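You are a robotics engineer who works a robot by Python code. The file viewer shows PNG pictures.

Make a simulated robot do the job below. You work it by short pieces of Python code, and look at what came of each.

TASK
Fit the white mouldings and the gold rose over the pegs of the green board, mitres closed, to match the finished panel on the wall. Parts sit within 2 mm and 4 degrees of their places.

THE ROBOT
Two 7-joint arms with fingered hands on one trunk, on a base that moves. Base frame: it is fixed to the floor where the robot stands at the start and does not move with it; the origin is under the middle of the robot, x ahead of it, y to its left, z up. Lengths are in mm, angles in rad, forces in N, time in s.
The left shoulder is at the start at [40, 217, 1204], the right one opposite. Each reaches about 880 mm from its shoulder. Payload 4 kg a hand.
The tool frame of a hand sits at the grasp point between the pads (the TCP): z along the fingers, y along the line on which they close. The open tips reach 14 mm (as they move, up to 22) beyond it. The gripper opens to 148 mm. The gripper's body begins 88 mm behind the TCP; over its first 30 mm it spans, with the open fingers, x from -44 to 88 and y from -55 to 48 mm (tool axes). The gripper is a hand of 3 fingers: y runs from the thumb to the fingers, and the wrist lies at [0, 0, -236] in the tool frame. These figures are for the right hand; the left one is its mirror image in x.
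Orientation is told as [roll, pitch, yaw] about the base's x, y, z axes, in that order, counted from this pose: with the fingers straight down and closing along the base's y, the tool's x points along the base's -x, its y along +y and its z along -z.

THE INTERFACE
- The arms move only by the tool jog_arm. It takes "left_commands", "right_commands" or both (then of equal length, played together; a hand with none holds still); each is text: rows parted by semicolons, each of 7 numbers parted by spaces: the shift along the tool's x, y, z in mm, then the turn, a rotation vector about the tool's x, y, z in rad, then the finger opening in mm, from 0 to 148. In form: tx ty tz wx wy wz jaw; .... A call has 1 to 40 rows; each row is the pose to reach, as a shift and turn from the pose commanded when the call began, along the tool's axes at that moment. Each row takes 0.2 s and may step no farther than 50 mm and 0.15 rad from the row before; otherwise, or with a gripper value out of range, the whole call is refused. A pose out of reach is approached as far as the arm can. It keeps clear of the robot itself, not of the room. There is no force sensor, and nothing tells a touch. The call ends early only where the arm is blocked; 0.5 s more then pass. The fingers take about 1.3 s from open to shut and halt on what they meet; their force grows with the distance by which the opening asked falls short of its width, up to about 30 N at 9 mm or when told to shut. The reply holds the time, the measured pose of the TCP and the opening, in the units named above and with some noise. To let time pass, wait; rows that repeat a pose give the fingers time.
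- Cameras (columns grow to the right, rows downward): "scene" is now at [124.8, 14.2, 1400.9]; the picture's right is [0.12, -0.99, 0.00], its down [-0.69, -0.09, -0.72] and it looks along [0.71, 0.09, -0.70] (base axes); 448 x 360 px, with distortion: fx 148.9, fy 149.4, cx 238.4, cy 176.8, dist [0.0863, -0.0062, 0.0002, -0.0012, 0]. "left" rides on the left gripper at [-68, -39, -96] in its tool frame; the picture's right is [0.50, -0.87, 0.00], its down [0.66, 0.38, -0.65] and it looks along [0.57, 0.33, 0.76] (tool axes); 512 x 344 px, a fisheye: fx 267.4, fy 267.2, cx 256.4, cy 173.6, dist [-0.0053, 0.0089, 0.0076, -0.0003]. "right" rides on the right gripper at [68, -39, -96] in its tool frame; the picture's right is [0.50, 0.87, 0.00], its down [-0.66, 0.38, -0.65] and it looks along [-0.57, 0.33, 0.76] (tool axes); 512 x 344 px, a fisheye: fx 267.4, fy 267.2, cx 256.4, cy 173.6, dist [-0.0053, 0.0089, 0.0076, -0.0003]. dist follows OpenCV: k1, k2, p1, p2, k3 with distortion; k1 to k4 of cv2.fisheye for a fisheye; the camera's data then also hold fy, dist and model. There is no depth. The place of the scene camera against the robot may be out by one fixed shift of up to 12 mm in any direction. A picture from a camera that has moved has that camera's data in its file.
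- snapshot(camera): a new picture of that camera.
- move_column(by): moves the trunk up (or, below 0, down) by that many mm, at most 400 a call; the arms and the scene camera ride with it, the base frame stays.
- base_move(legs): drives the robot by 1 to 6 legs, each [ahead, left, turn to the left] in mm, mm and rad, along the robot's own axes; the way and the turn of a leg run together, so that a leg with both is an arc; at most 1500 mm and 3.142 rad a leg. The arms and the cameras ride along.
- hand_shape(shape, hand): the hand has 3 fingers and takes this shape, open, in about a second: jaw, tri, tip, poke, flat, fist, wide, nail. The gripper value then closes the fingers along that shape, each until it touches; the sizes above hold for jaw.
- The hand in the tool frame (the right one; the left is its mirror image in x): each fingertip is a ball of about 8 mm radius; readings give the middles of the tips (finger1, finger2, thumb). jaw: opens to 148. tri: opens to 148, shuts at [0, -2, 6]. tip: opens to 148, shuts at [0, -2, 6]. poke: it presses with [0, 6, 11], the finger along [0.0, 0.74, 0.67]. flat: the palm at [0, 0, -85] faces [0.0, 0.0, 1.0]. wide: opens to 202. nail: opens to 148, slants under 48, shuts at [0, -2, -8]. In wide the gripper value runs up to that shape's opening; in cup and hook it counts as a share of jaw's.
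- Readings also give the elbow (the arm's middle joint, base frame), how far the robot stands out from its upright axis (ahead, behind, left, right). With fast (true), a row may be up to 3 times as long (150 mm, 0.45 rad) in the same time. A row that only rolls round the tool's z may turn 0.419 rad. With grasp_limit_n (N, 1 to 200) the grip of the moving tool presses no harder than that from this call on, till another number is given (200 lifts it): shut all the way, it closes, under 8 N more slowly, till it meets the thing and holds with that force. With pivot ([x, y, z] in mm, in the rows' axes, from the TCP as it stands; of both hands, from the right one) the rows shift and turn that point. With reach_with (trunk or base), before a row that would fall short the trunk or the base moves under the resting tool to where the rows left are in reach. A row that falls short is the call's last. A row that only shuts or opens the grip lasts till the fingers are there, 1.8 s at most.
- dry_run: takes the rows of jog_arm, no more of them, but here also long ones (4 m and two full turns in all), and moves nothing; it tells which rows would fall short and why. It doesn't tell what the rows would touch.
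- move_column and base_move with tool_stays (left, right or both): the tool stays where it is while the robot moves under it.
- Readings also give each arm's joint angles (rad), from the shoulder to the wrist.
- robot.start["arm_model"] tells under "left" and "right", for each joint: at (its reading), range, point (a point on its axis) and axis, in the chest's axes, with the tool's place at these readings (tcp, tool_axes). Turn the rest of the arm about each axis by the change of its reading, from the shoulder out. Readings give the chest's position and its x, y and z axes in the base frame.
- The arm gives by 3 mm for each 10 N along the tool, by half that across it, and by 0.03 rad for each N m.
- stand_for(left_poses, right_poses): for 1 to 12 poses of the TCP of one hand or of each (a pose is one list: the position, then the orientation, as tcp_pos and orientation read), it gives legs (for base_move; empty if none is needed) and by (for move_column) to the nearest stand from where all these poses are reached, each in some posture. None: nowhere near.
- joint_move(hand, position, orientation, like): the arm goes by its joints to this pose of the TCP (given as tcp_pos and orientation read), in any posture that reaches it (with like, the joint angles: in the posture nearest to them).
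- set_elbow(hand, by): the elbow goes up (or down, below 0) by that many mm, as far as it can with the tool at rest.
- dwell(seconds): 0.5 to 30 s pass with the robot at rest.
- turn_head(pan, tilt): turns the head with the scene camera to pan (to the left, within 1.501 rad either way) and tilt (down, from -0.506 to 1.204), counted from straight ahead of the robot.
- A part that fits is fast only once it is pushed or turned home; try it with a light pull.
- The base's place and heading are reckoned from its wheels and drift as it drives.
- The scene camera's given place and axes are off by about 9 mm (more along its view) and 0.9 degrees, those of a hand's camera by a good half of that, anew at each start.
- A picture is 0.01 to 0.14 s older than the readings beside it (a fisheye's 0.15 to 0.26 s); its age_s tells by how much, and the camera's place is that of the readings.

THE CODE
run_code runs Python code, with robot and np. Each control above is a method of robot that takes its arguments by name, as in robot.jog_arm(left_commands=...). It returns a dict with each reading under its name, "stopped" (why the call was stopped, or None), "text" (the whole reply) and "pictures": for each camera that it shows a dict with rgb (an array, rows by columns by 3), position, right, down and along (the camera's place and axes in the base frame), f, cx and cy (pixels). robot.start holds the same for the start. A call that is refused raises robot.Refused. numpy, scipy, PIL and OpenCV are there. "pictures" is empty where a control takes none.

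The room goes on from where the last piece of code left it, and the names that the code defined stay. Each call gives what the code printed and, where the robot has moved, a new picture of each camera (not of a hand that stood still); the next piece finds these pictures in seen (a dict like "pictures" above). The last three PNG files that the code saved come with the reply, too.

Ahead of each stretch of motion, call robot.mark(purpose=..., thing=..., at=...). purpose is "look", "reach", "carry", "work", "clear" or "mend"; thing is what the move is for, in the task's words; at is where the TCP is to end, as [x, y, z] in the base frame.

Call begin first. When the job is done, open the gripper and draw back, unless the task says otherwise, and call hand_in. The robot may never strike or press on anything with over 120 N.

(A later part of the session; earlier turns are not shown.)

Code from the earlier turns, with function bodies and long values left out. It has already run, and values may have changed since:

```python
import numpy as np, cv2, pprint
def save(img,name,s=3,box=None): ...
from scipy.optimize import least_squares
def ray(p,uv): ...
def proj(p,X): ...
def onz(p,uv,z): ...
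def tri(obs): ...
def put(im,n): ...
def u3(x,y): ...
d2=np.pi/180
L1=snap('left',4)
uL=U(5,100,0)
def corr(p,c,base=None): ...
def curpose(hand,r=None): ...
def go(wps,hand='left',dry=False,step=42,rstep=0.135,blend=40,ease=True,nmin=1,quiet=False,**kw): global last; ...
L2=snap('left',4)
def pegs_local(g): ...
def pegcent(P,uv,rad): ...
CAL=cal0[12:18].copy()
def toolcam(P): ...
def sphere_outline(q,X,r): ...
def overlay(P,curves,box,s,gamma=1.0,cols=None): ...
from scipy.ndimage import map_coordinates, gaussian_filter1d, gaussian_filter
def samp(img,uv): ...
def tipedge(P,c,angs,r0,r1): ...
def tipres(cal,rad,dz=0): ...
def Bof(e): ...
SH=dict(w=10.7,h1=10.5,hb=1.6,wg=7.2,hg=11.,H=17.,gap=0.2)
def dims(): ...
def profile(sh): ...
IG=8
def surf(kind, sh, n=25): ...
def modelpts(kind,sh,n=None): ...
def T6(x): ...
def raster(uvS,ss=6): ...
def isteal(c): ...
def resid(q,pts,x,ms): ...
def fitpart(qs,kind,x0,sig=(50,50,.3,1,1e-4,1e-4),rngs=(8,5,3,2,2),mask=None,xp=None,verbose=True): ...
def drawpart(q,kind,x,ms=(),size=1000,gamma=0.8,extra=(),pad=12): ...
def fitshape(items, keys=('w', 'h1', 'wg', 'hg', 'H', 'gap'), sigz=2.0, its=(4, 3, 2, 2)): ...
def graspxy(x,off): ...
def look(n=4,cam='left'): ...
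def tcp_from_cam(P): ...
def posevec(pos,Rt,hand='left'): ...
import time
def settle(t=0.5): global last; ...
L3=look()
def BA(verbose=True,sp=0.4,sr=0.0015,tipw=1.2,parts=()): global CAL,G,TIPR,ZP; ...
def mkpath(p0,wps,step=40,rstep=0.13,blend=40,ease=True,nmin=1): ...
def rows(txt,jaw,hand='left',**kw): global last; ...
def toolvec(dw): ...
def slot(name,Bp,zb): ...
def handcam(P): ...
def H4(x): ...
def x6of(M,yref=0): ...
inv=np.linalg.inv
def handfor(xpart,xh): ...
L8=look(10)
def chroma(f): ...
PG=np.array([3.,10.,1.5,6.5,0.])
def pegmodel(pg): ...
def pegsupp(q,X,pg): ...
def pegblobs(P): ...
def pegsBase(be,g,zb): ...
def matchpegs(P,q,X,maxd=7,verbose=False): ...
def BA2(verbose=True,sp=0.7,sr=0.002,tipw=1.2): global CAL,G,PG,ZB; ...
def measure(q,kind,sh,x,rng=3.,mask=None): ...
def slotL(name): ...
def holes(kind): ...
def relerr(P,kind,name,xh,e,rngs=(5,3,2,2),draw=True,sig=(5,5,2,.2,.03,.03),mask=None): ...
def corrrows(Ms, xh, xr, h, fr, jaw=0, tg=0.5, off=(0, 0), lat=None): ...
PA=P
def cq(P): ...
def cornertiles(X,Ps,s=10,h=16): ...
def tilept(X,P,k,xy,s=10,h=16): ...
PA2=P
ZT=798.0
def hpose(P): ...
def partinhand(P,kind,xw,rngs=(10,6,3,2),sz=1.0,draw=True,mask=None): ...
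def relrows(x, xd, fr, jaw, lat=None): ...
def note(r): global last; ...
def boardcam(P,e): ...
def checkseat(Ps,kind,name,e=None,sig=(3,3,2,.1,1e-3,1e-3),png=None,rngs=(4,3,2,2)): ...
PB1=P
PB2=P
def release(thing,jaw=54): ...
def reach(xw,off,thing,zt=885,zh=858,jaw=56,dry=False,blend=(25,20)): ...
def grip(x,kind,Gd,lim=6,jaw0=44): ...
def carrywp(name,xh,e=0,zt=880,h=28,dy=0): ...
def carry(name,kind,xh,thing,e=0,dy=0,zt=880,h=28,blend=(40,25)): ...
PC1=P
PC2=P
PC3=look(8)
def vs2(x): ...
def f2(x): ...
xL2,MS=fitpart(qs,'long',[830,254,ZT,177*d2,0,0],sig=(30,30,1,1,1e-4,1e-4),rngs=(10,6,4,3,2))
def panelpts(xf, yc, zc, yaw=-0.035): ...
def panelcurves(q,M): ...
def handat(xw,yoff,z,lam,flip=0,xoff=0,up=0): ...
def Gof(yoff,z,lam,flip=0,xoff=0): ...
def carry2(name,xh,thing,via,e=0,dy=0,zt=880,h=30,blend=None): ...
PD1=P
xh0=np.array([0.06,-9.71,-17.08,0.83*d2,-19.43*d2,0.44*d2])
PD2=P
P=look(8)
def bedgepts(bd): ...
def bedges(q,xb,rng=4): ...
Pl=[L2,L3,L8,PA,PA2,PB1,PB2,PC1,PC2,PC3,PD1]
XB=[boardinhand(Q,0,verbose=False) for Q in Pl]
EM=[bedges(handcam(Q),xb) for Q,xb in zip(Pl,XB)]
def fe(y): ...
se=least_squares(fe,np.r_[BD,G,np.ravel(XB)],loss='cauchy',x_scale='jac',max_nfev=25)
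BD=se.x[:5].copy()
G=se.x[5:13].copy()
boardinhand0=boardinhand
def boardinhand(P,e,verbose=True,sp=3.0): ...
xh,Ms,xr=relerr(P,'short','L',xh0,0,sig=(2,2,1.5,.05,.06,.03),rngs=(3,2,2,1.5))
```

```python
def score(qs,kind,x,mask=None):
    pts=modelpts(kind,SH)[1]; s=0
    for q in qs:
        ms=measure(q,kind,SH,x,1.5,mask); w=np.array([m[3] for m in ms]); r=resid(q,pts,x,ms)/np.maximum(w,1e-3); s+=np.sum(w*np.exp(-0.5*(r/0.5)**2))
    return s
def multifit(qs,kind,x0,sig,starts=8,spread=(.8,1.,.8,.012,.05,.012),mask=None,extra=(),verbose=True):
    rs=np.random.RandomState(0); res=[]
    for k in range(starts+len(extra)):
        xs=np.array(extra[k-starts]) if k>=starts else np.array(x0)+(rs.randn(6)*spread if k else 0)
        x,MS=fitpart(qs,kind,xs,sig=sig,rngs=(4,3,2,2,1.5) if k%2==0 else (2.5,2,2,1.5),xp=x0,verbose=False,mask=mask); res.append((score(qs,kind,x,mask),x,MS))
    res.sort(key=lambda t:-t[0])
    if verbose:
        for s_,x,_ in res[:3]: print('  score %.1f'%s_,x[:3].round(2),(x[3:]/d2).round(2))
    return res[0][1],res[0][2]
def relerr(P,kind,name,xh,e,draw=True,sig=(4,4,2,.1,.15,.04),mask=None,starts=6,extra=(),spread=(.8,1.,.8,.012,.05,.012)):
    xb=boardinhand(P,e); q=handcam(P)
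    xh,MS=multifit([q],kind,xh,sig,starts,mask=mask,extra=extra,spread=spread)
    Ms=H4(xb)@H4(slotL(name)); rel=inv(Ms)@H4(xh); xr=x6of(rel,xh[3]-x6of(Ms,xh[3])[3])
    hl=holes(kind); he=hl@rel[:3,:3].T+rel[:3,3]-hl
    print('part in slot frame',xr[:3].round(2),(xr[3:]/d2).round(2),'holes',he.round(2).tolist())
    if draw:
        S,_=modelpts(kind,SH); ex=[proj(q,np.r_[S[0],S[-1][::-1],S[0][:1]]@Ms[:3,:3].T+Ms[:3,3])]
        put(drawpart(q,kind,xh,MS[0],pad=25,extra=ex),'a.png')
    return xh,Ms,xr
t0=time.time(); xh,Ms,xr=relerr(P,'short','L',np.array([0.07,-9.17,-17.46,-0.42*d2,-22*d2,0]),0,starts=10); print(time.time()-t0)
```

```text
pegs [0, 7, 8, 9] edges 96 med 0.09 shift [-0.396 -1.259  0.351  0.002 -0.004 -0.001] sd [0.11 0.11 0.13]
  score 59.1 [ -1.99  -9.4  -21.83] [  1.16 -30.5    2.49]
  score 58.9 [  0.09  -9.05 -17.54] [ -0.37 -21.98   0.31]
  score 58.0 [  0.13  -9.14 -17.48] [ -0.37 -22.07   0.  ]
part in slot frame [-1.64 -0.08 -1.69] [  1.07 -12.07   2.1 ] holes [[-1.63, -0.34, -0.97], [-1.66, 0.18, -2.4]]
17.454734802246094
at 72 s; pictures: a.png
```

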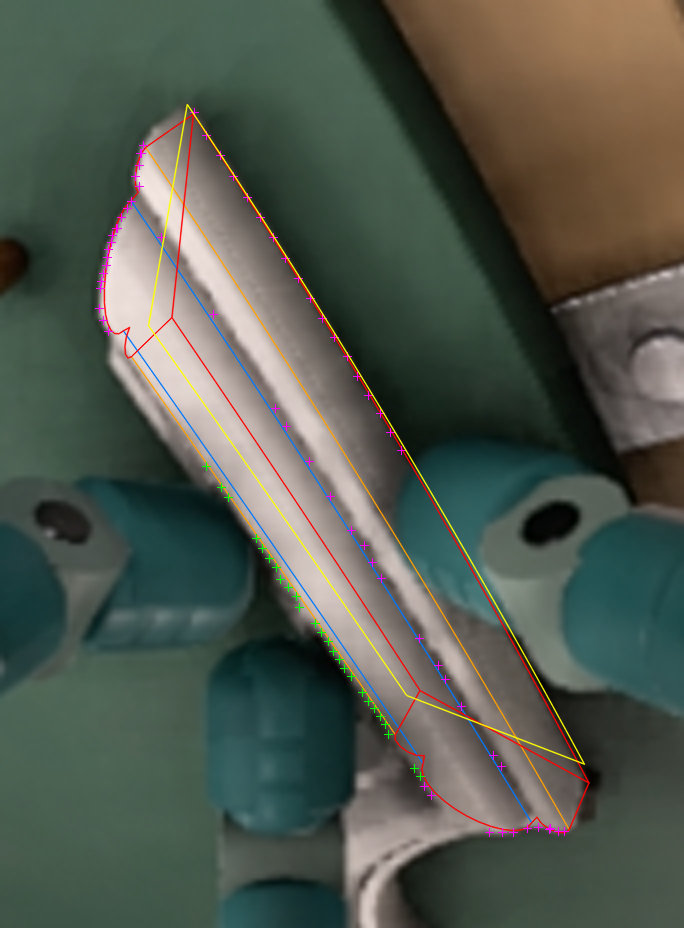

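```python
def multifit(qs,kind,x0,sig,starts=8,spread=(.8,1.,.8,.012,.05,.012),mask=None,extra=(),verbose=True):
    rs=np.random.RandomState(0); res=[]
    for k in range(starts+len(extra)):
        xs=np.array(extra[k-starts]) if k>=starts else np.array(x0)+(rs.randn(6)*spread if k else 0)
        x,MS=fitpart(qs,kind,xs,sig=sig,rngs=(4,3,2,2,1.5) if k%2==0 else (2.5,2,2,1.5),xp=x0,verbose=False,mask=mask)
        res.append((score(qs,kind,x,mask)-2.5*np.sum(((x-x0)/np.array(sig))**2),x,MS))
    res.sort(key=lambda t:-t[0])
    if verbose:
        for s_,x,_ in res[:3]: print('  score %.1f'%s_,x[:3].round(2),(x[3:]/d2).round(2))
    return res[0][1],res[0][2]
xh,Ms,xr=relerr(P,'short','L',np.array([0.07,-9.1,-17.5,-0.4*d2,-22*d2,0]),0,starts=3)
```

```text
pegs [0, 7, 8, 9] edges 96 med 0.09 shift [-0.396 -1.259  0.351  0.002 -0.004 -0.001] sd [0.11 0.11 0.13]
  score 55.7 [  0.04  -9.07 -17.51] [ -0.25 -21.9    0.42]
  score 38.0 [ -2.05  -9.38 -21.96] [  1.34 -30.19   2.75]
  score 33.1 [ -2.14  -9.13 -22.77] [  1.6  -29.74   3.43]
part in slot frame [ 0.35 -1.15  2.53] [-0.65 -3.47  0.05] holes [[0.35, -0.95, 2.53], [0.35, -1.35, 2.53]]
at 72 s; pictures: a.png
```

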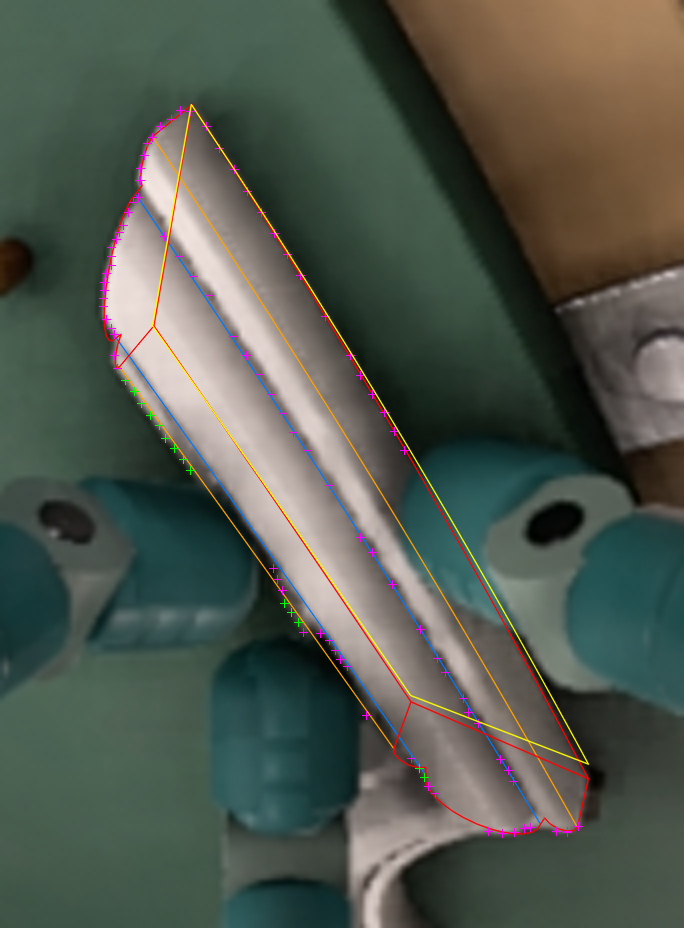

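```python
c=curpose('left'); robot.mark(purpose='clear',thing='short white moulding',at=[630,611,880])
t=toolvec([0,0,3.0])
r=rows('%.2f %.2f %.2f 0 0 0 50; %.2f %.2f %.2f 0 0 0 50; %.2f %.2f %.2f 0 0 0 50'%(*(t*0.4),*(t*0.8),*t),50,grasp_limit_n=8)
P=look(8); xh,Ms,xr=relerr(P,'short','L',x6of(Ms),0,starts=4)
```

```text
stopped None pose [630.8   606.9   839.7     3.104  -0.32    0.022] w 48.5 tips [[-28.5, 16.4, 6.1], [27.7, 16.2, 6.5], [0.3, -27.8, 4.5]] t 73.3
pegs [0, 7, 8, 9] edges 88 med 0.09 shift [-0.423 -1.242  0.29   0.003 -0.003 -0.003] sd [0.11 0.11 0.13]
  score 75.6 [  0.76 -13.45 -17.05] [ -0.26 -23.27  -0.53]
  score 75.3 [  0.75 -13.4  -17.19] [ -0.36 -23.38  -0.51]
  score 73.4 [  0.85 -13.35 -17.37] [ -0.55 -23.71  -0.72]
part in slot frame [ 0.43 -1.24  2.35] [-0.83 -4.77 -0.86] holes [[0.43, -0.99, 2.06], [0.42, -1.49, 2.64]]
at 73 s; pictures: scene, left, a.png
```

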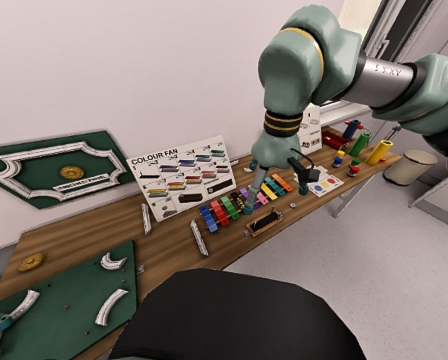

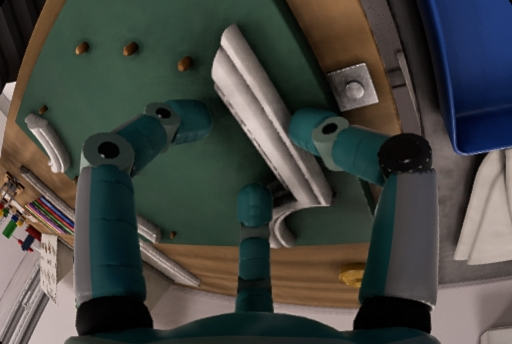

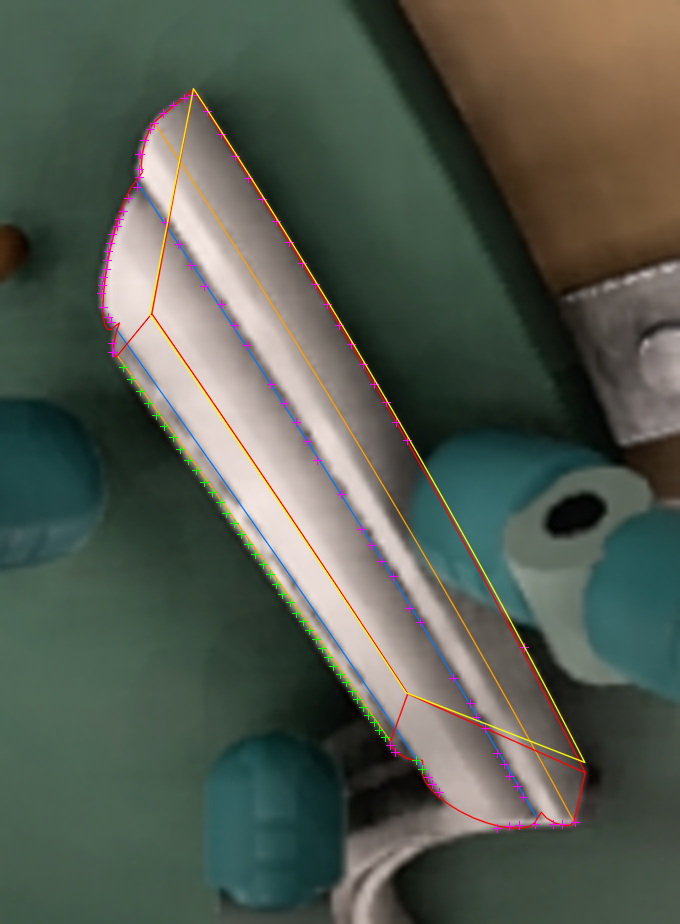

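```python
c=curpose('left')
r=go([[c[0],c[1]+1.5,c[2]+14,c[3],c[4],c[5],50],[c[0]+6,c[1]-6,872,c[3],-0.04,0,54]],step=25,rstep=0.12,blend=8,ease=([0.2,0.6],[0.65,0.3,0.08,0.02]))
P=look(8); PD3=P
xb=boardinhand(P,0); xh,Ms,xr=relerr(P,'short','L',x6of(H4(xb)@H4(slotL('L'))),0,starts=4)
```

```text
rows 7 stopped None pose [637.9   601.1   869.4     3.1    -0.045   0.006] err [ 1.1    0.2   -2.6   -0.004 -0.005  0.006] w 53.6 
 tips [[-30.1, 16.5, 6.0], [30.5, 16.9, 6.2], [0.0, -34.9, 6.2]] q [0.342, 1.948, -1.677, 1.838, -1.098, 0.295, 1.566] elbow [547.2, 606.7, 1369.3] chest [182.8, 177.0, 1273.1]
pegs [0, 4, 7, 8, 9, 10] edges 86 med 0.08 shift [-0.016  0.242 -0.385  0.     0.     0.   ] sd [0.08 0.09 0.1 ]
pegs [0, 4, 7, 8, 9, 10] edges 86 med 0.08 shift [-0.016  0.242 -0.385  0.     0.     0.   ] sd [0.08 0.09 0.1 ]
  score 119.6 [  5.59 -13.66 -51.27] [ 0.96 -3.36  2.65]
  score 119.3 [  5.64 -13.65 -51.35] [ 0.93 -3.39  2.46]
  score 118.4 [  5.59 -13.7  -51.1 ] [ 1.03 -3.22  2.79]
part in slot frame [-0.9  -0.67  2.2 ] [ 0.59 -0.81  2.52] holes [[-0.88, -0.85, 2.99], [-0.92, -0.49, 1.41]]
at 75 s; pictures: scene, left, a.png
```

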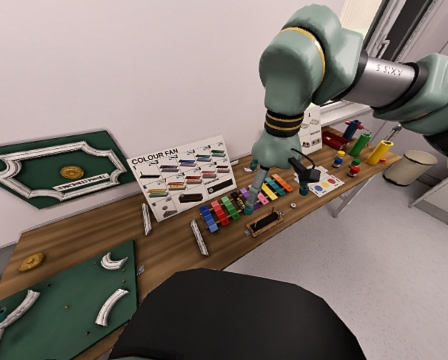

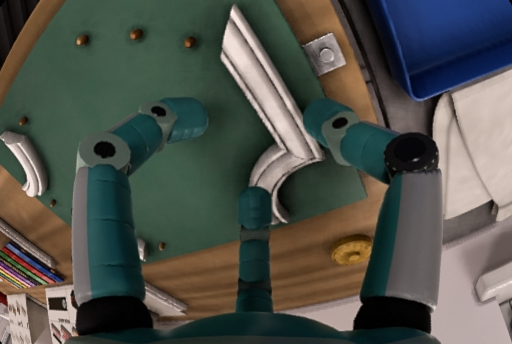

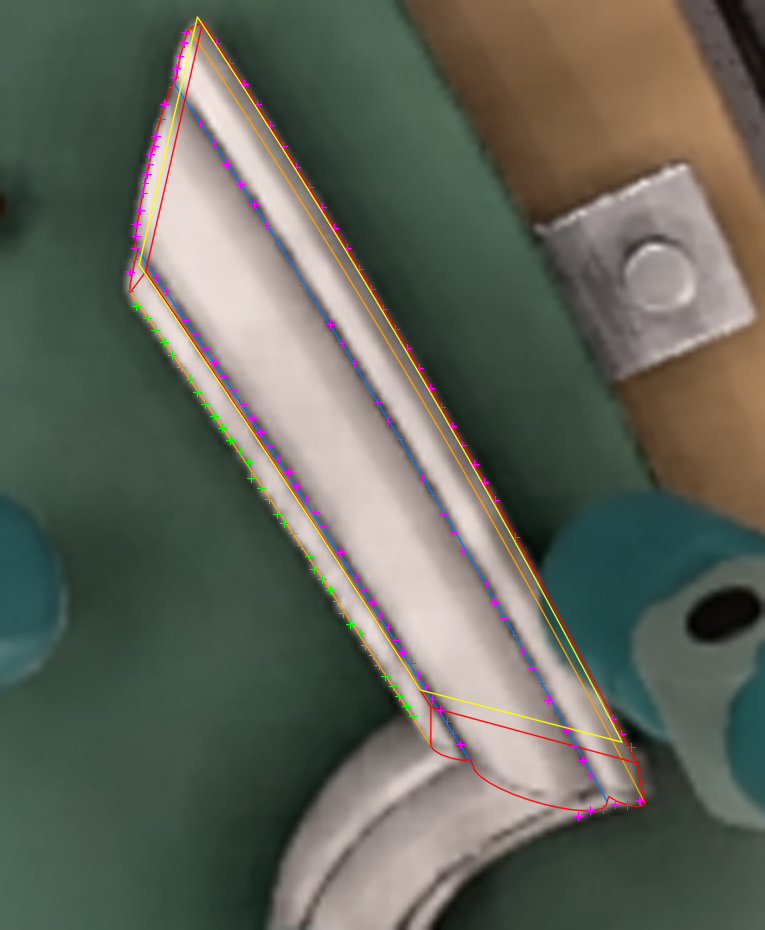

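```python
KIND={'FR':'arc','NR':'arc','FL':'arc','NL':'arc','F':'long','N':'long','R':'short','L':'short'}
def partmask(q,names,grow=3,M0=np.eye(4)):
    m=np.zeros(q['rgb'].shape[:2],np.uint8)
    for nm in names:
        S,_=modelpts(KIND[nm],SH); H=M0@H4(slotL(nm)); W=S.reshape(-1,3)@H[:3,:3].T+H[:3,3]
        uv=np.round(proj(q,W)).astype(np.int32).reshape(S.shape[0],S.shape[1],2)
        for j in range(S.shape[1]-1): cv2.fillConvexPoly(m,cv2.convexHull(uv[:,j:j+2].reshape(-1,2)),1)
    return cv2.dilate(m,np.ones((2*grow+1,2*grow+1)))>0
def nominal(q,names):
    cv=[];cols=[]
    for nm in names:
        S,_=modelpts(KIND[nm],SH); H=H4(slotL(nm)); m=len(S)
        for c,col in((S[2],(255,160,0)),(S[-3],(255,160,0)),(S[IG],(0,120,255)),(S[m-1-IG],(0,120,255)),(S[:,0],(255,0,0)),(S[:,-1],(255,0,0))):
            cv.append(proj(q,c@H[:3,:3].T+H[:3,3])); cols.append(col)
    return cv,cols
q=boardcam(P,0); x0=slotL('L')
for sg in((3,3,3,.1,1e-3,1e-3),(3,3,3,.1,.05,.05)):
    x,MS=multifit([q],'short',x0,sg,4,spread=(.5,.5,.5,.005,0,0),mask=partmask(q,['FL']),verbose=False); xr=x6of(inv(H4(x0))@H4(x)); print(xr[:3].round(2),(xr[3:]/d2).round(2))
cv,cols=nominal(q,['L','FL'])
put(np.hstack([overlay(q,cv,(210,0,340,230),6,0.9,cols),overlay(q,[],(210,0,340,230),6,0.9)]),'a.png')
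```

```text
[-0.1  -0.48  1.74] [ 0.02 -0.01  0.  ]
[-0.52 -0.54  1.68] [ 0.25 -0.67  1.15]
at 75 s; pictures: a.png
```

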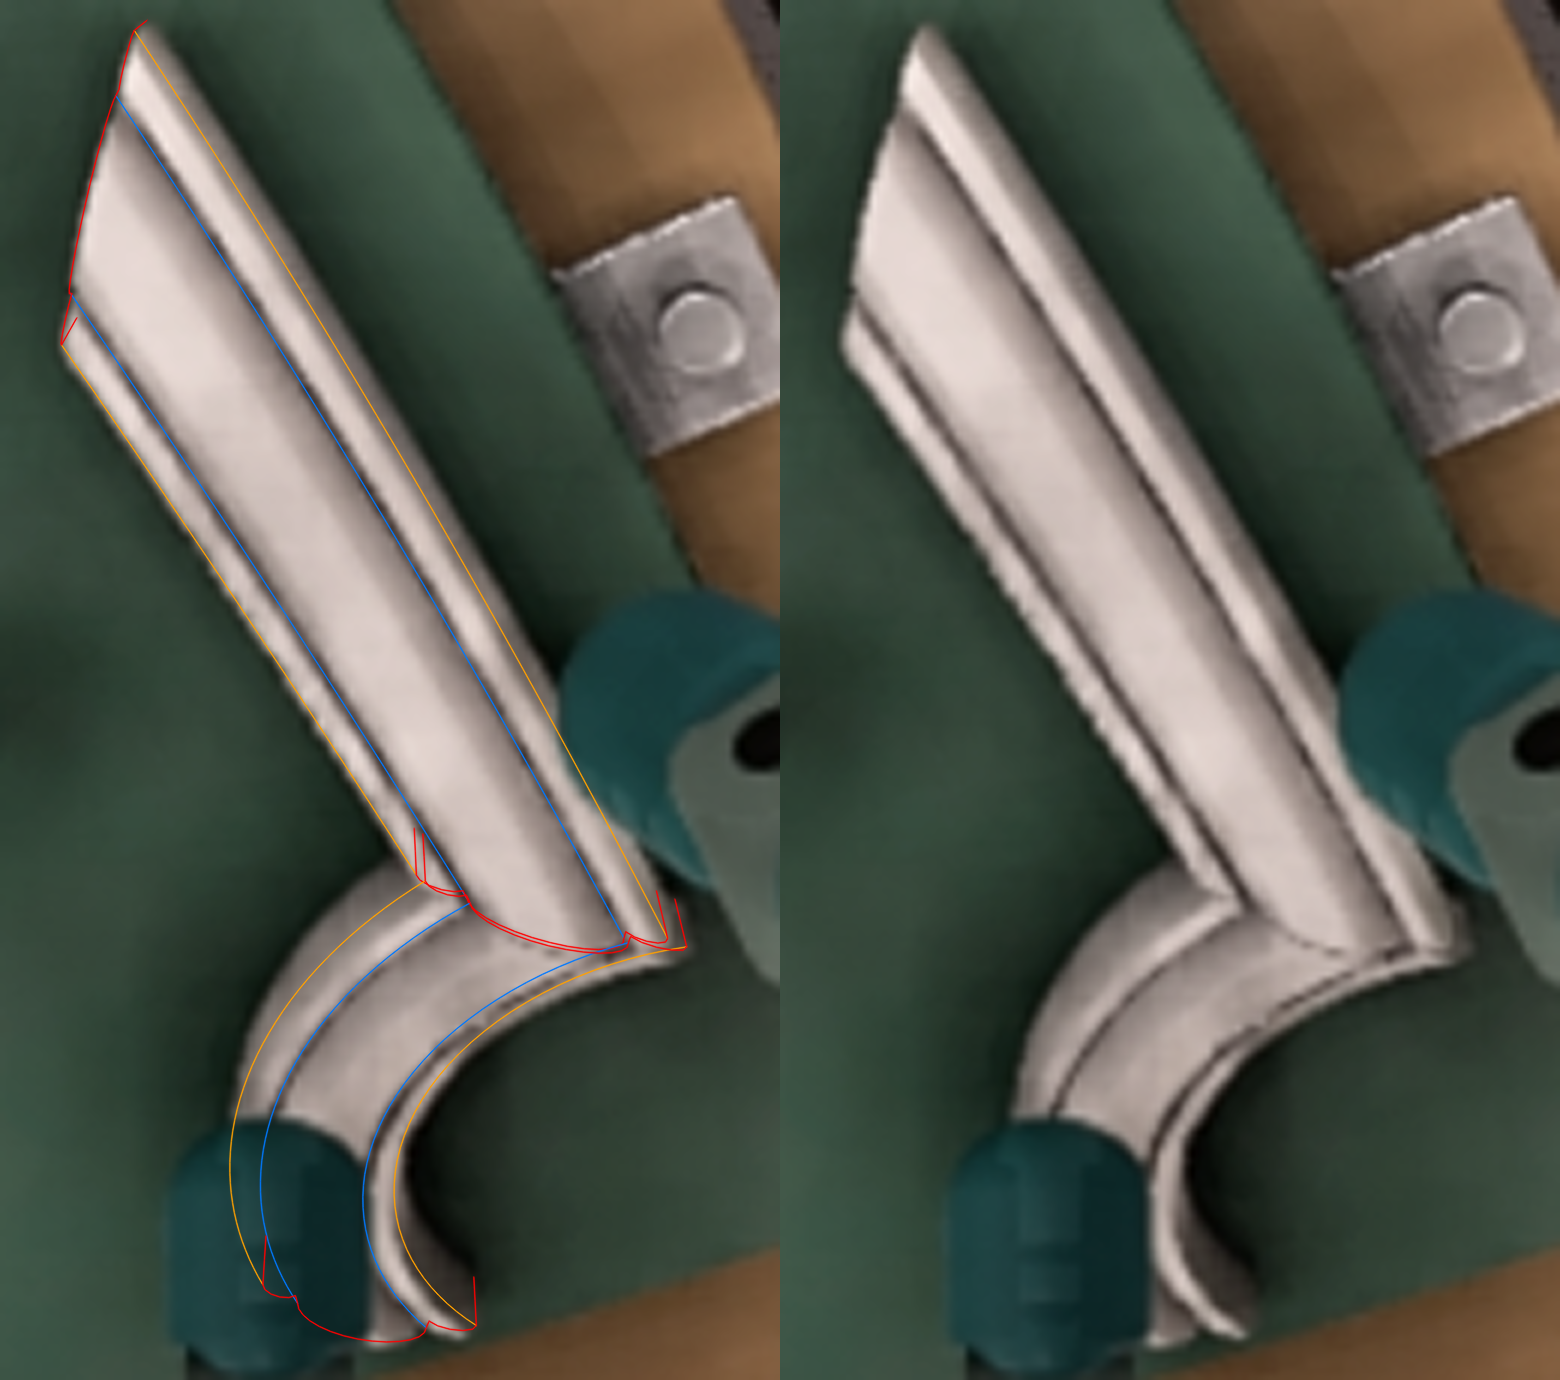

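```python
lam=8.7*d2; xL2[2]=ZT
h1=handat(xL2,3.5,22,lam,up=52); h2=handat(xL2,3.5,22,lam,up=34); c=curpose('left'); h1[1]+=30; print(h1,h2)
wp=[[c[0]+30,c[1]-30,880,c[3],0,0,54],np.r_[h1,52],np.r_[h2,52]]; ez=([0.4,0.8],[0.65,0.3,0.08,0.02])
d=go(wp,dry=True,blend=(25,25),ease=ez)
if 'every row' in d['text']:
    robot.mark(purpose='reach',thing='long white moulding',at=[830,249,819])
    r=go(wp,blend=(25,25),ease=ez,grasp_limit_n=200)
    P=look(8); PL2=P; x,xL2=partinhand(P,'long',xL2,rngs=(10,6,4,3,2))
    q=corr(P,CAL); t=np.linspace(0,1,30)[:,None]
    put(overlay(q,[proj(q,np.array([775.1,213.3,806.6])*(1-t)+np.array([920.2,208.5,1064.1])*t)[:14]],(0,0,512,344),3),'b.png')
```

```text
[829.966 286.57  871.402   3.084  -0.152   0.009] [829.81  253.852 853.609   3.084  -0.152   0.009]
14 every row is in reach
left fingertips at the last pose, as now bent (base frame): [[798.0, 239.0, 851.0], [858.0, 236.0, 851.0], [831.0, 289.0, 843.0]]
rows 14 stopped None pose [828.5   254.9   855.3     3.084  -0.148   0.005] err [-1.31   1.048  1.691 -0.     0.004 -0.004] w 51.6 
 tips [[-28.7, 17.3, 5.1], [28.8, 17.7, 5.6], [-0.5, -33.6, 6.5]] q [0.449, 1.089, -0.546, 1.518, -2.407, 1.662, 1.901] elbow [630.1, 491.0, 1122.5] chest [183.3, 176.0, 1275.0]
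long fit [ -3.81  -4.92 -55.35] [ 0.04 -8.53 -0.27] n [224] med 0.13 p90 0.39
 world [832.3 250.8 799.1] 176.7
at 78 s; pictures: scene, left, a.png, b.png
```

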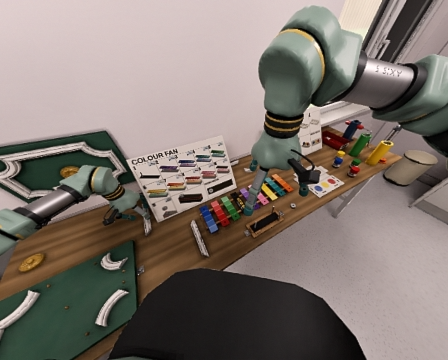

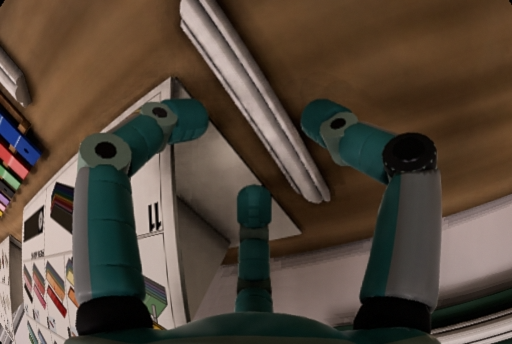

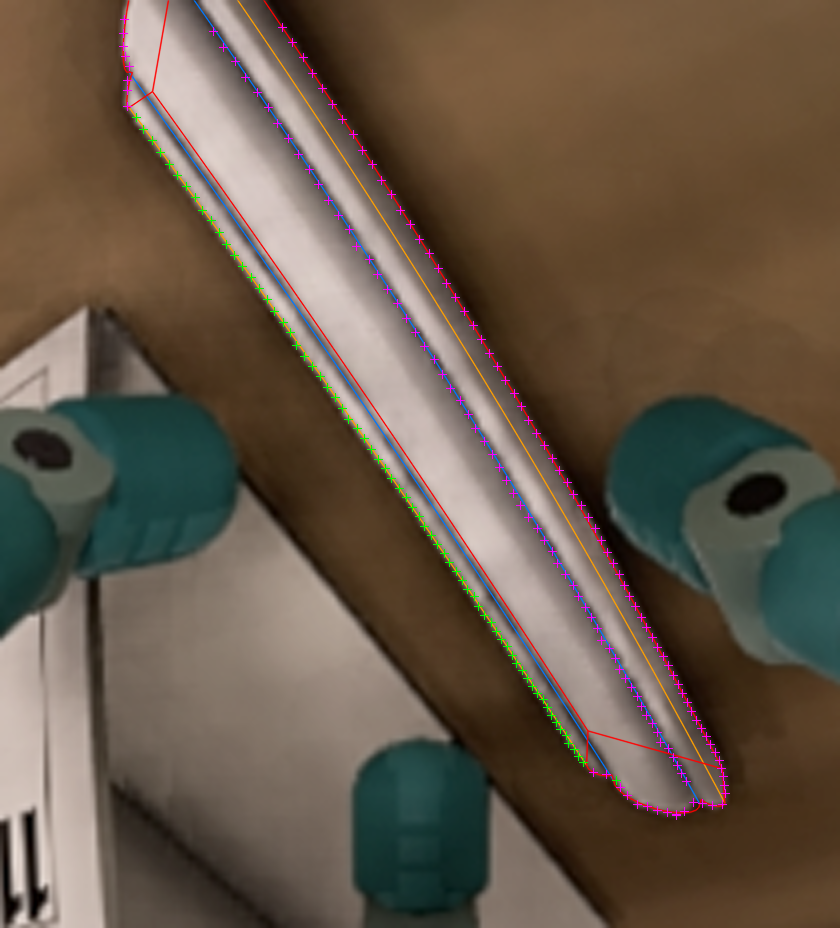

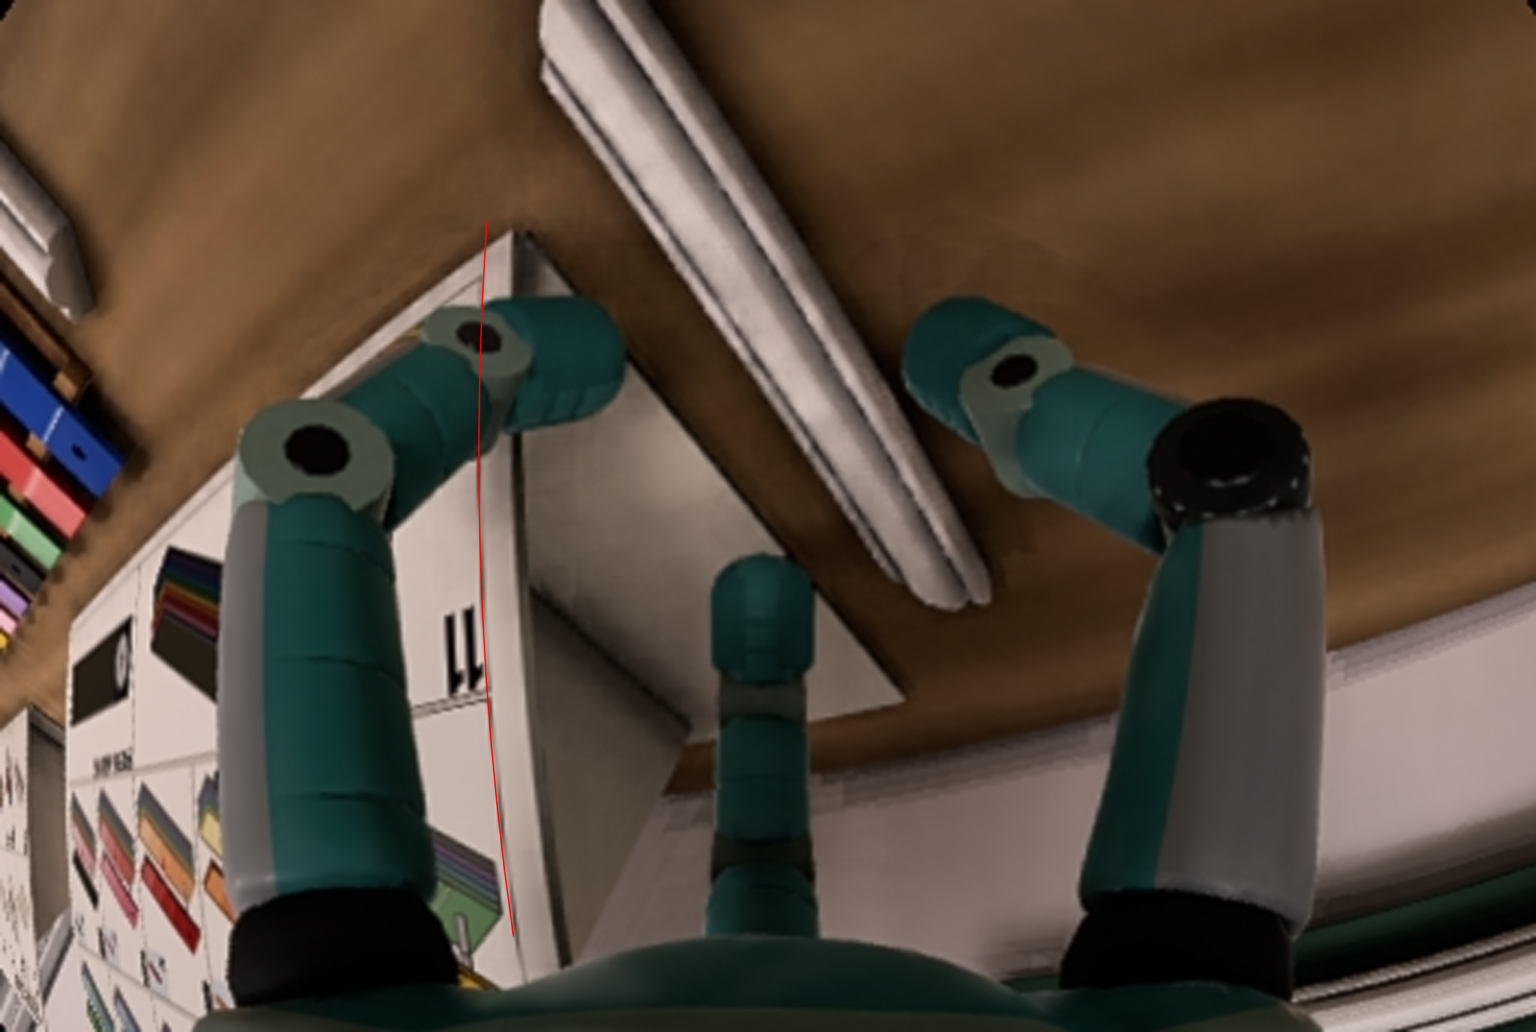

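```python
q=corr(P,CAL)
print('plate edge',onz(q,[u3(530,234),u3(640,372),u3(770,535),u3(905,700)],800.5).round(1))
print('corner tri',tri([(q,u3(514,231)),(cq(L1),uL(205,220))]))
A,Bq=onz(q,[u3(530,234),u3(905,700)],800.5); n=np.cross(Bq-A,[0,0,1]); n/=np.linalg.norm(n)
for uv in [(514,231),(517,450),(531,700),(545,850),(560,950)]:
    d=ray(q,u3(*uv))[0]; print((q['position']+d*((A-q['position'])@n)/(d@n)).round(1))
def palmclear(h):
    H=H4(h); pts=np.array([[x,48,z] for x in(-44,0,44) for z in(88,100,136)])@H[:3,:3].T+H[:3,3]; return ((pts-A)@n*np.sign(n[1])).round(1),pts[4].round()
for l in(8.7,11,13): print(l,palmclear(handat(xL2,2.5,22.5,l*d2)))
print(hpose(P),palmclear(hpose(P)))
```

```text
plate edge [[783.8 215.2 800.5]
 [824.8 213.4 800.5]
 [883.2 210.7 800.5]
 [970.7 207.6 800.5]]
corner tri (array([778.712, 215.254, 803.268]), [array([-1.3, -3.1]), array([-1.5, -0.5])])
[780.7 215.3 804.5]
[806.7 214.3 847.6]
[828.7 213.4 886. ]
[840.4 212.9 907.3]
[848.7 212.6 921.4]
8.7 (array([0.2, 2. , 7.4, 0.9, 2.7, 8.2, 1.7, 3.5, 8.9]), array([830., 216., 928.]))
11 (array([ 4. ,  6.3, 13.1,  4.7,  7. , 13.9,  5.5,  7.8, 14.6]), array([831., 220., 929.]))
13 (array([ 7.3, 10. , 18.1,  8.1, 10.8, 18.9,  8.8, 11.5, 19.6]), array([831., 224., 930.]))
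[828.4   254.341 854.504   3.083  -0.148   0.003] (array([ 5.7,  7.5, 12.8,  6.5,  8.2, 13.6,  7.2,  9. , 14.3]), array([826., 222., 960.]))
at 78 s; pictures: none, as the robot has not moved
```

```python
def sheetclear(h,opening=50):
    H=H4(h); A3=np.array([780.7,215.3,804.5]); e=np.array([68,-2.7,116.9]); e/=np.linalg.norm(e); ny=n*np.sign(n[1]); nn=np.cross(ny,e)
    gx,gy,gz=np.meshgrid(np.linspace(-44,44,12),[48,42,36],np.linspace(88,136,8)); pts=np.c_[gx.ravel(),gy.ravel(),gz.ravel()]; rad=np.zeros(len(pts))
    rho=opening/2+8
    for sx in(-1,1):
        ch=[(rho,-6),(rho+14,14),(62,42),(38,90)]
        for (r0,z0),(r1,z1) in zip(ch[:-1],ch[1:]):
            for t in np.linspace(0,1,6):
                r_=r0+(r1-r0)*t; pts=np.r_[pts,[[sx*.866*r_,.5*r_,z0+(z1-z0)*t]]]; rad=np.r_[rad,11.5]
    W=pts@H[:3,:3].T+H[:3,3]-A3; dy=np.maximum(W@ny,0); dn=np.maximum(np.abs(W@nn-0)-2,0); d=np.hypot(dy,dn)-rad
    return d[:288].min().round(1),d[288:].min().round(1)
h0=hpose(P); hg=handat(xL2,3.0,21.5,6*d2,xoff=42); hm=handat(xL2,3.0,24,7.5*d2,xoff=42,up=16)
path=mkpath(np.r_[h0,52],[np.r_[hm,50],np.r_[hg,50]],step=20,blend=12)
for p in path: print(p.round(2),sheetclear(p[:6]))
```

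```text
[821.23 253.96 851.57   3.08  -0.15   0.    51.62] (np.float64(4.7), np.float64(14.6))
[807.7  253.23 846.03   3.08  -0.14   0.01  50.91] (np.float64(7.4), np.float64(10.0))
[792.97 252.17 837.58   3.08  -0.13   0.01  50.14] (np.float64(14.9), np.float64(4.3))
[790.25 250.96 827.06   3.08  -0.11   0.01  50.  ] (np.float64(11.6), np.float64(3.8))
[790.22 250.38 821.92   3.08  -0.11   0.01  50.  ] (np.float64(8.8), np.float64(3.9))
[790.21 250.22 820.56   3.08  -0.1    0.01  50.  ] (np.float64(8.0), np.float64(3.8))
at 78 s; pictures: none, as the robot has not moved
```

```python
off=curpose('left')-h0
r=go([np.r_[hm+off,50],np.r_[hg+off+[0,0,0.5,0,0,0],50]],step=20,blend=12,ease=([0.45,0.85],[0.65,0.3,0.08,0.02]))
P=look(6); x,xL2=partinhand(P,'long',xL2,rngs=(6,4,3,2)); print(x6of(inv(H4(x))))
```

```text
rows 7 stopped None pose [792.2   250.2   820.5     3.084  -0.104   0.007] err [ 1.889 -0.579 -1.351 -0.     0.    -0.001] w 49.8 
 tips [[-28.7, 17.3, 5.1], [28.8, 17.7, 5.6], [0.7, -33.7, 5.6]] q [0.36, 1.065, -0.565, 1.614, -2.478, 1.625, 2.028] elbow [621.3, 496.4, 1102.6] chest [183.1, 176.2, 1275.0]
long fit [-40.86  -4.13 -21.15] [ 0.01 -6.05  0.06] n [215] med 0.14 p90 0.37
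 world [832.8 249.9 798.2] 176.7
[40.839  1.865 21.517 -0.     0.106 -0.001]
at 80 s; pictures: scene, left, a.png
```

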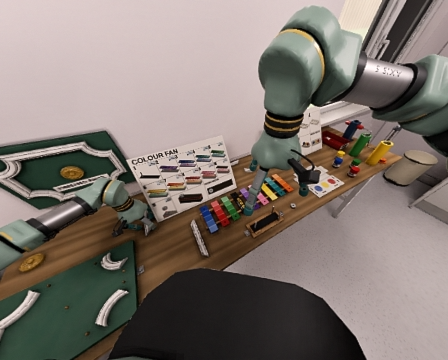

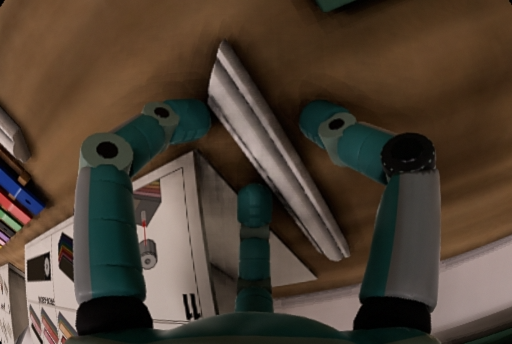

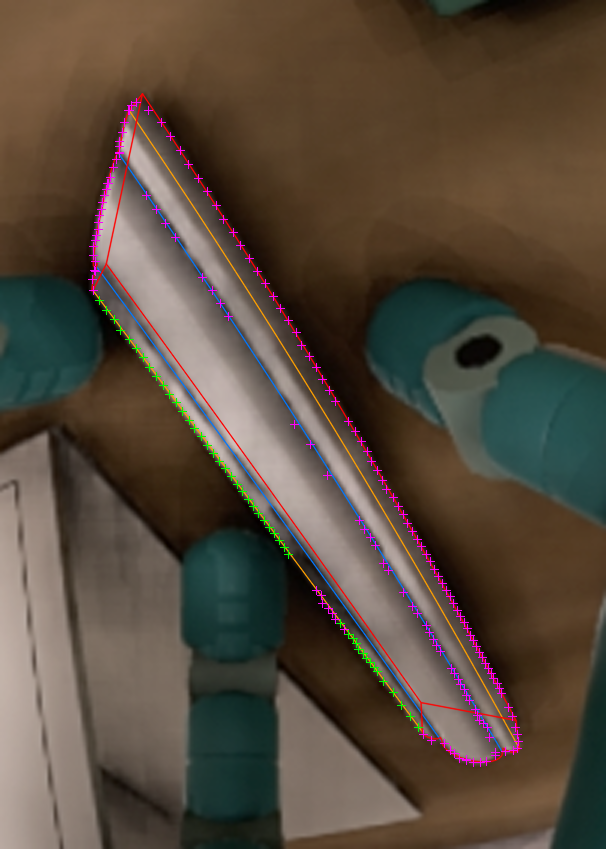

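```python
t=toolvec([0,0,-2.5])
r=rows('%.2f %.2f %.2f 0 0 0 44; %.2f %.2f %.2f 0 0 0 0'%(*(t*0.6),*t),0,grasp_limit_n=3.5)
P=look(4); x,xL2=partinhand(P,'long',xL2,rngs=(6,4,3,2),draw=False)
robot.mark(purpose='carry',thing='long white moulding',at=[792,278,818])
t=toolvec([1.5,28,0.3])
r=rows('; '.join('%.2f %.2f %.2f 0 0 0 0'%tuple(t*f) for f in(.15,.5,.85,1)),0)
P=look(6); x,xL2=partinhand(P,'long',xL2+[1.5,26,0,0,0,0],rngs=(10,6,4,3,2))
```

```text
stopped None pose [791.4   251.    817.7     3.084  -0.104   0.007] w 31.4 tips [[-21.9, 11.7, 6.2], [21.4, 12.6, 6.1], [-0.5, -22.5, 6.1]] t 81.3
long fit [-41.18  -5.66 -19.44] [-0.06 -6.09  0.09] n [209] med 0.12 p90 0.37
 world [832.5 252.  798.4] 176.6
stopped None pose [792.8   278.6   818.2     3.084  -0.104   0.007] w 21.4 tips [[-14.8, 8.7, 6.1], [8.8, 7.8, 7.7], [-0.1, -26.5, 7.7]] t 82.7
long fit [-39.17  -7.56 -19.26] [-2.87 -6.14 -0.1 ] n [191] med 0.13 p90 0.4
 world [832.6 281.5 798.4] 173.8
at 83 s; pictures: scene, left, a.png
```

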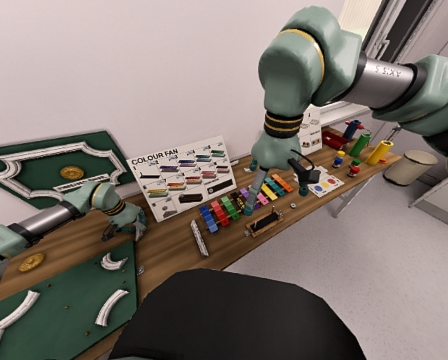

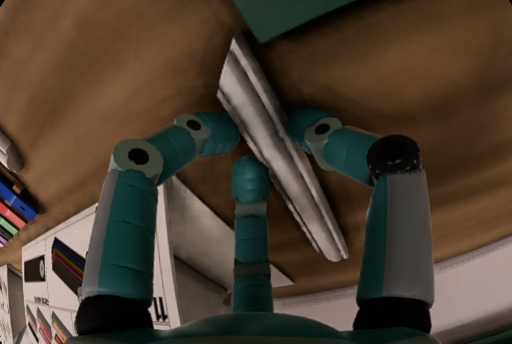

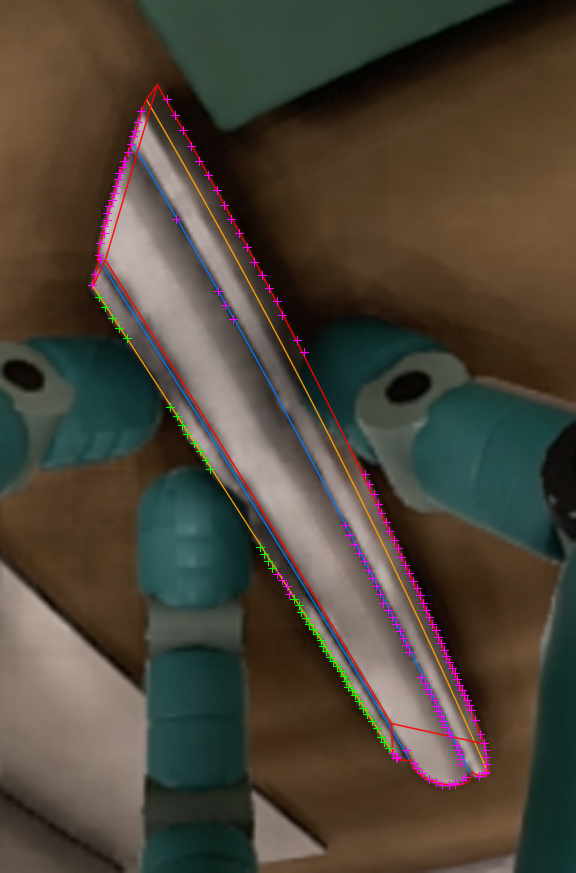

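```python
robot.mark(purpose='reach',thing='long white moulding',at=[832,276,814.5])
t=toolvec([0,0,3.0])
r=rows('%.2f %.2f %.2f 0 0 0 54; %.2f %.2f %.2f 0 0 0 54; %.2f %.2f %.2f 0 0 0 54'%(*(t*0.5),*t,*t),54,grasp_limit_n=8)
P=look(6); x,xL2=partinhand(P,'long',xL2,rngs=(6,4,3,2),draw=False); h0=hpose(P)
hg=handat(xL2,5.0,17.6,0); hm=handat(xL2,4.5,21,2*d2,xoff=10)
path=mkpath(np.r_[h0,54],[np.r_[hm,50],np.r_[hg,50]],step=16,blend=8)
for p in path: print(p.round(2),sheetclear(p[:6]))
```

```text
stopped None pose [793.1   278.7   820.      3.084  -0.104   0.007] w 54.0 tips [[-29.7, 16.9, 6.5], [29.4, 18.8, 6.0], [-0.7, -35.5, 6.3]] t 83.7
long fit [-40.18 -11.38 -21.29] [ 1.17 -6.15 -0.04] n [217] med 0.14 p90 0.4
 world [833.9 285.  798.1] 177.9
[798.82 278.68 820.21   3.09  -0.09   0.01  53.27] (np.float64(23.9), np.float64(32.5))
[809.26 279.58 819.73   3.1   -0.07   0.    51.9 ] (np.float64(23.3), np.float64(36.2))
[821.52 280.51 818.95   3.1   -0.04   0.    50.39] (np.float64(22.3), np.float64(34.8))
[829.32 280.36 817.18   3.11  -0.02   0.    50.  ] (np.float64(20.4), np.float64(32.3))
[832.81 280.05 815.99   3.11  -0.     0.    50.  ] (np.float64(19.2), np.float64(30.9))
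[833.74 279.97 815.67   3.11   0.     0.    50.  ] (np.float64(18.8), np.float64(30.4))
at 84 s; pictures: scene, left
```

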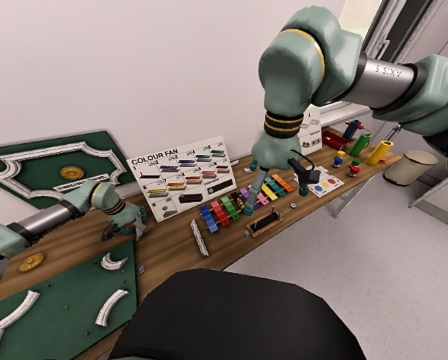

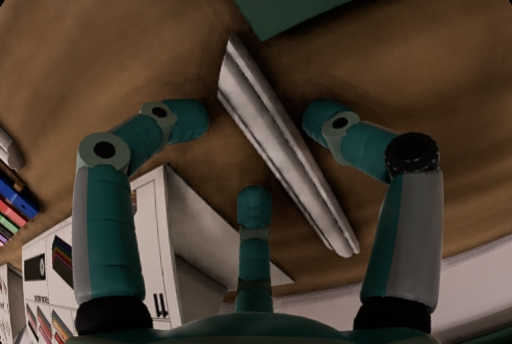

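```python
off=curpose('left')-h0
hg=handat(xL2,6.3,17.5,0); hm=handat(xL2,7,21,2*d2,xoff=10)
r=go([np.r_[hm+off,54],np.r_[hg+off,54]],step=16,blend=8)
P=look(6); x,xL2=partinhand(P,'long',xL2,rngs=(6,4,3,2))
```

```text
rows 6 stopped None pose [833.6   278.1   816.1     3.105  -0.003   0.003] err [ 0.107 -1.073  0.986  0.001 -0.004  0.003] w 54.3 
 tips [[-29.7, 16.9, 6.5], [29.4, 18.8, 6.0], [-0.7, -35.5, 6.3]] q [0.492, 1.044, -0.656, 1.426, -2.531, 1.695, 1.904] elbow [636.6, 473.4, 1108.6] chest [183.3, 176.1, 1275.0]
long fit [ -1.88  -6.53 -17.57] [ 0.08 -0.29  0.06] n [206] med 0.14 p90 0.42
 world [834.7 284.1 798.1] 178.0
at 85 s; pictures: scene, left, a.png
```

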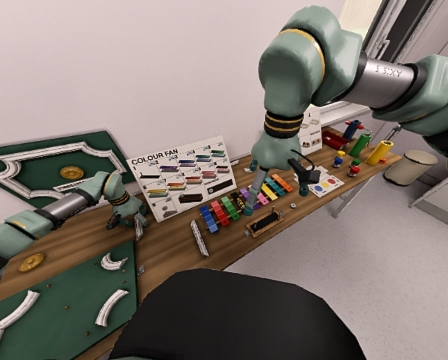

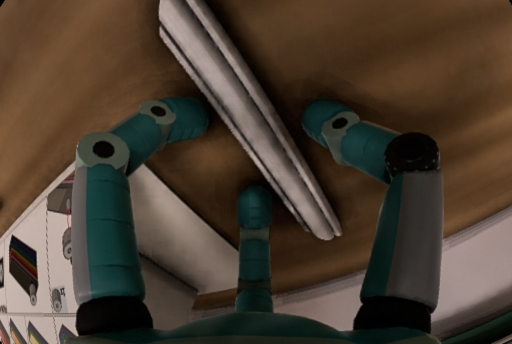

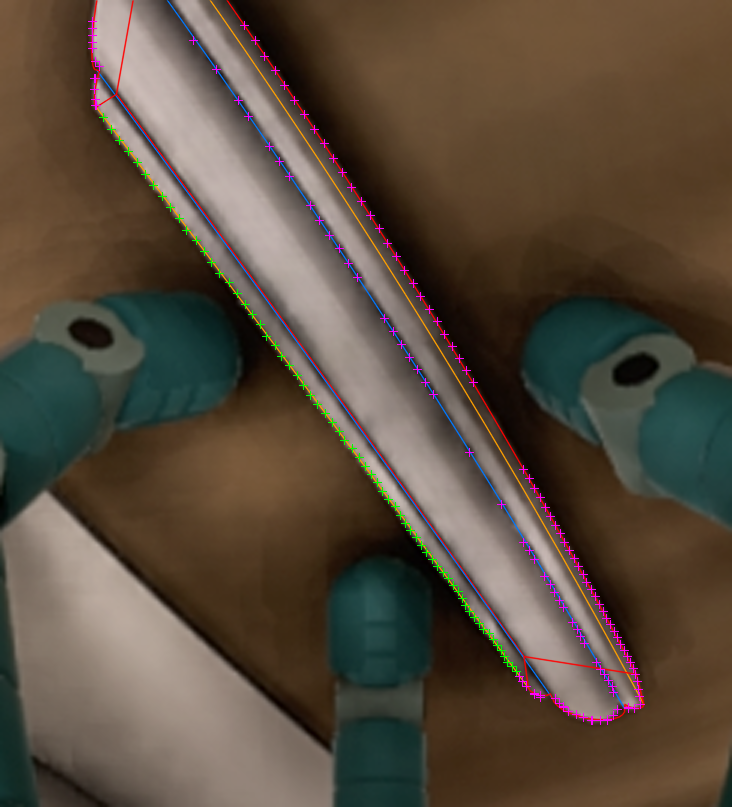

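```python
r=rows('1.5 0 1.0 0 0 0 44; 1.5 0 1.8 0 0 0 0; 1.5 0 1.8 0 0 0 0',0,grasp_limit_n=4)
P=look(6); xh,MS=fitpart([handcam(P)],'long',x,sig=(5,5,1.5,.2,.05,.03),rngs=(6,4,3,2,2)); put(drawpart(handcam(P),'long',xh,MS[0],pad=30),'a.png')
```

```text
stopped None pose [833.4   280.    814.9     3.105  -0.003   0.003] w 28.3 tips [[-15.0, 11.4, 5.1], [17.2, 11.6, 4.9], [-0.5, -22.0, 6.5]] t 87.0
long fit [  0.49  -6.85 -17.1 ] [-0.73 -0.97 -0.31] n [173] med 0.14 p90 0.42
at 87 s; pictures: scene, left, a.png
```

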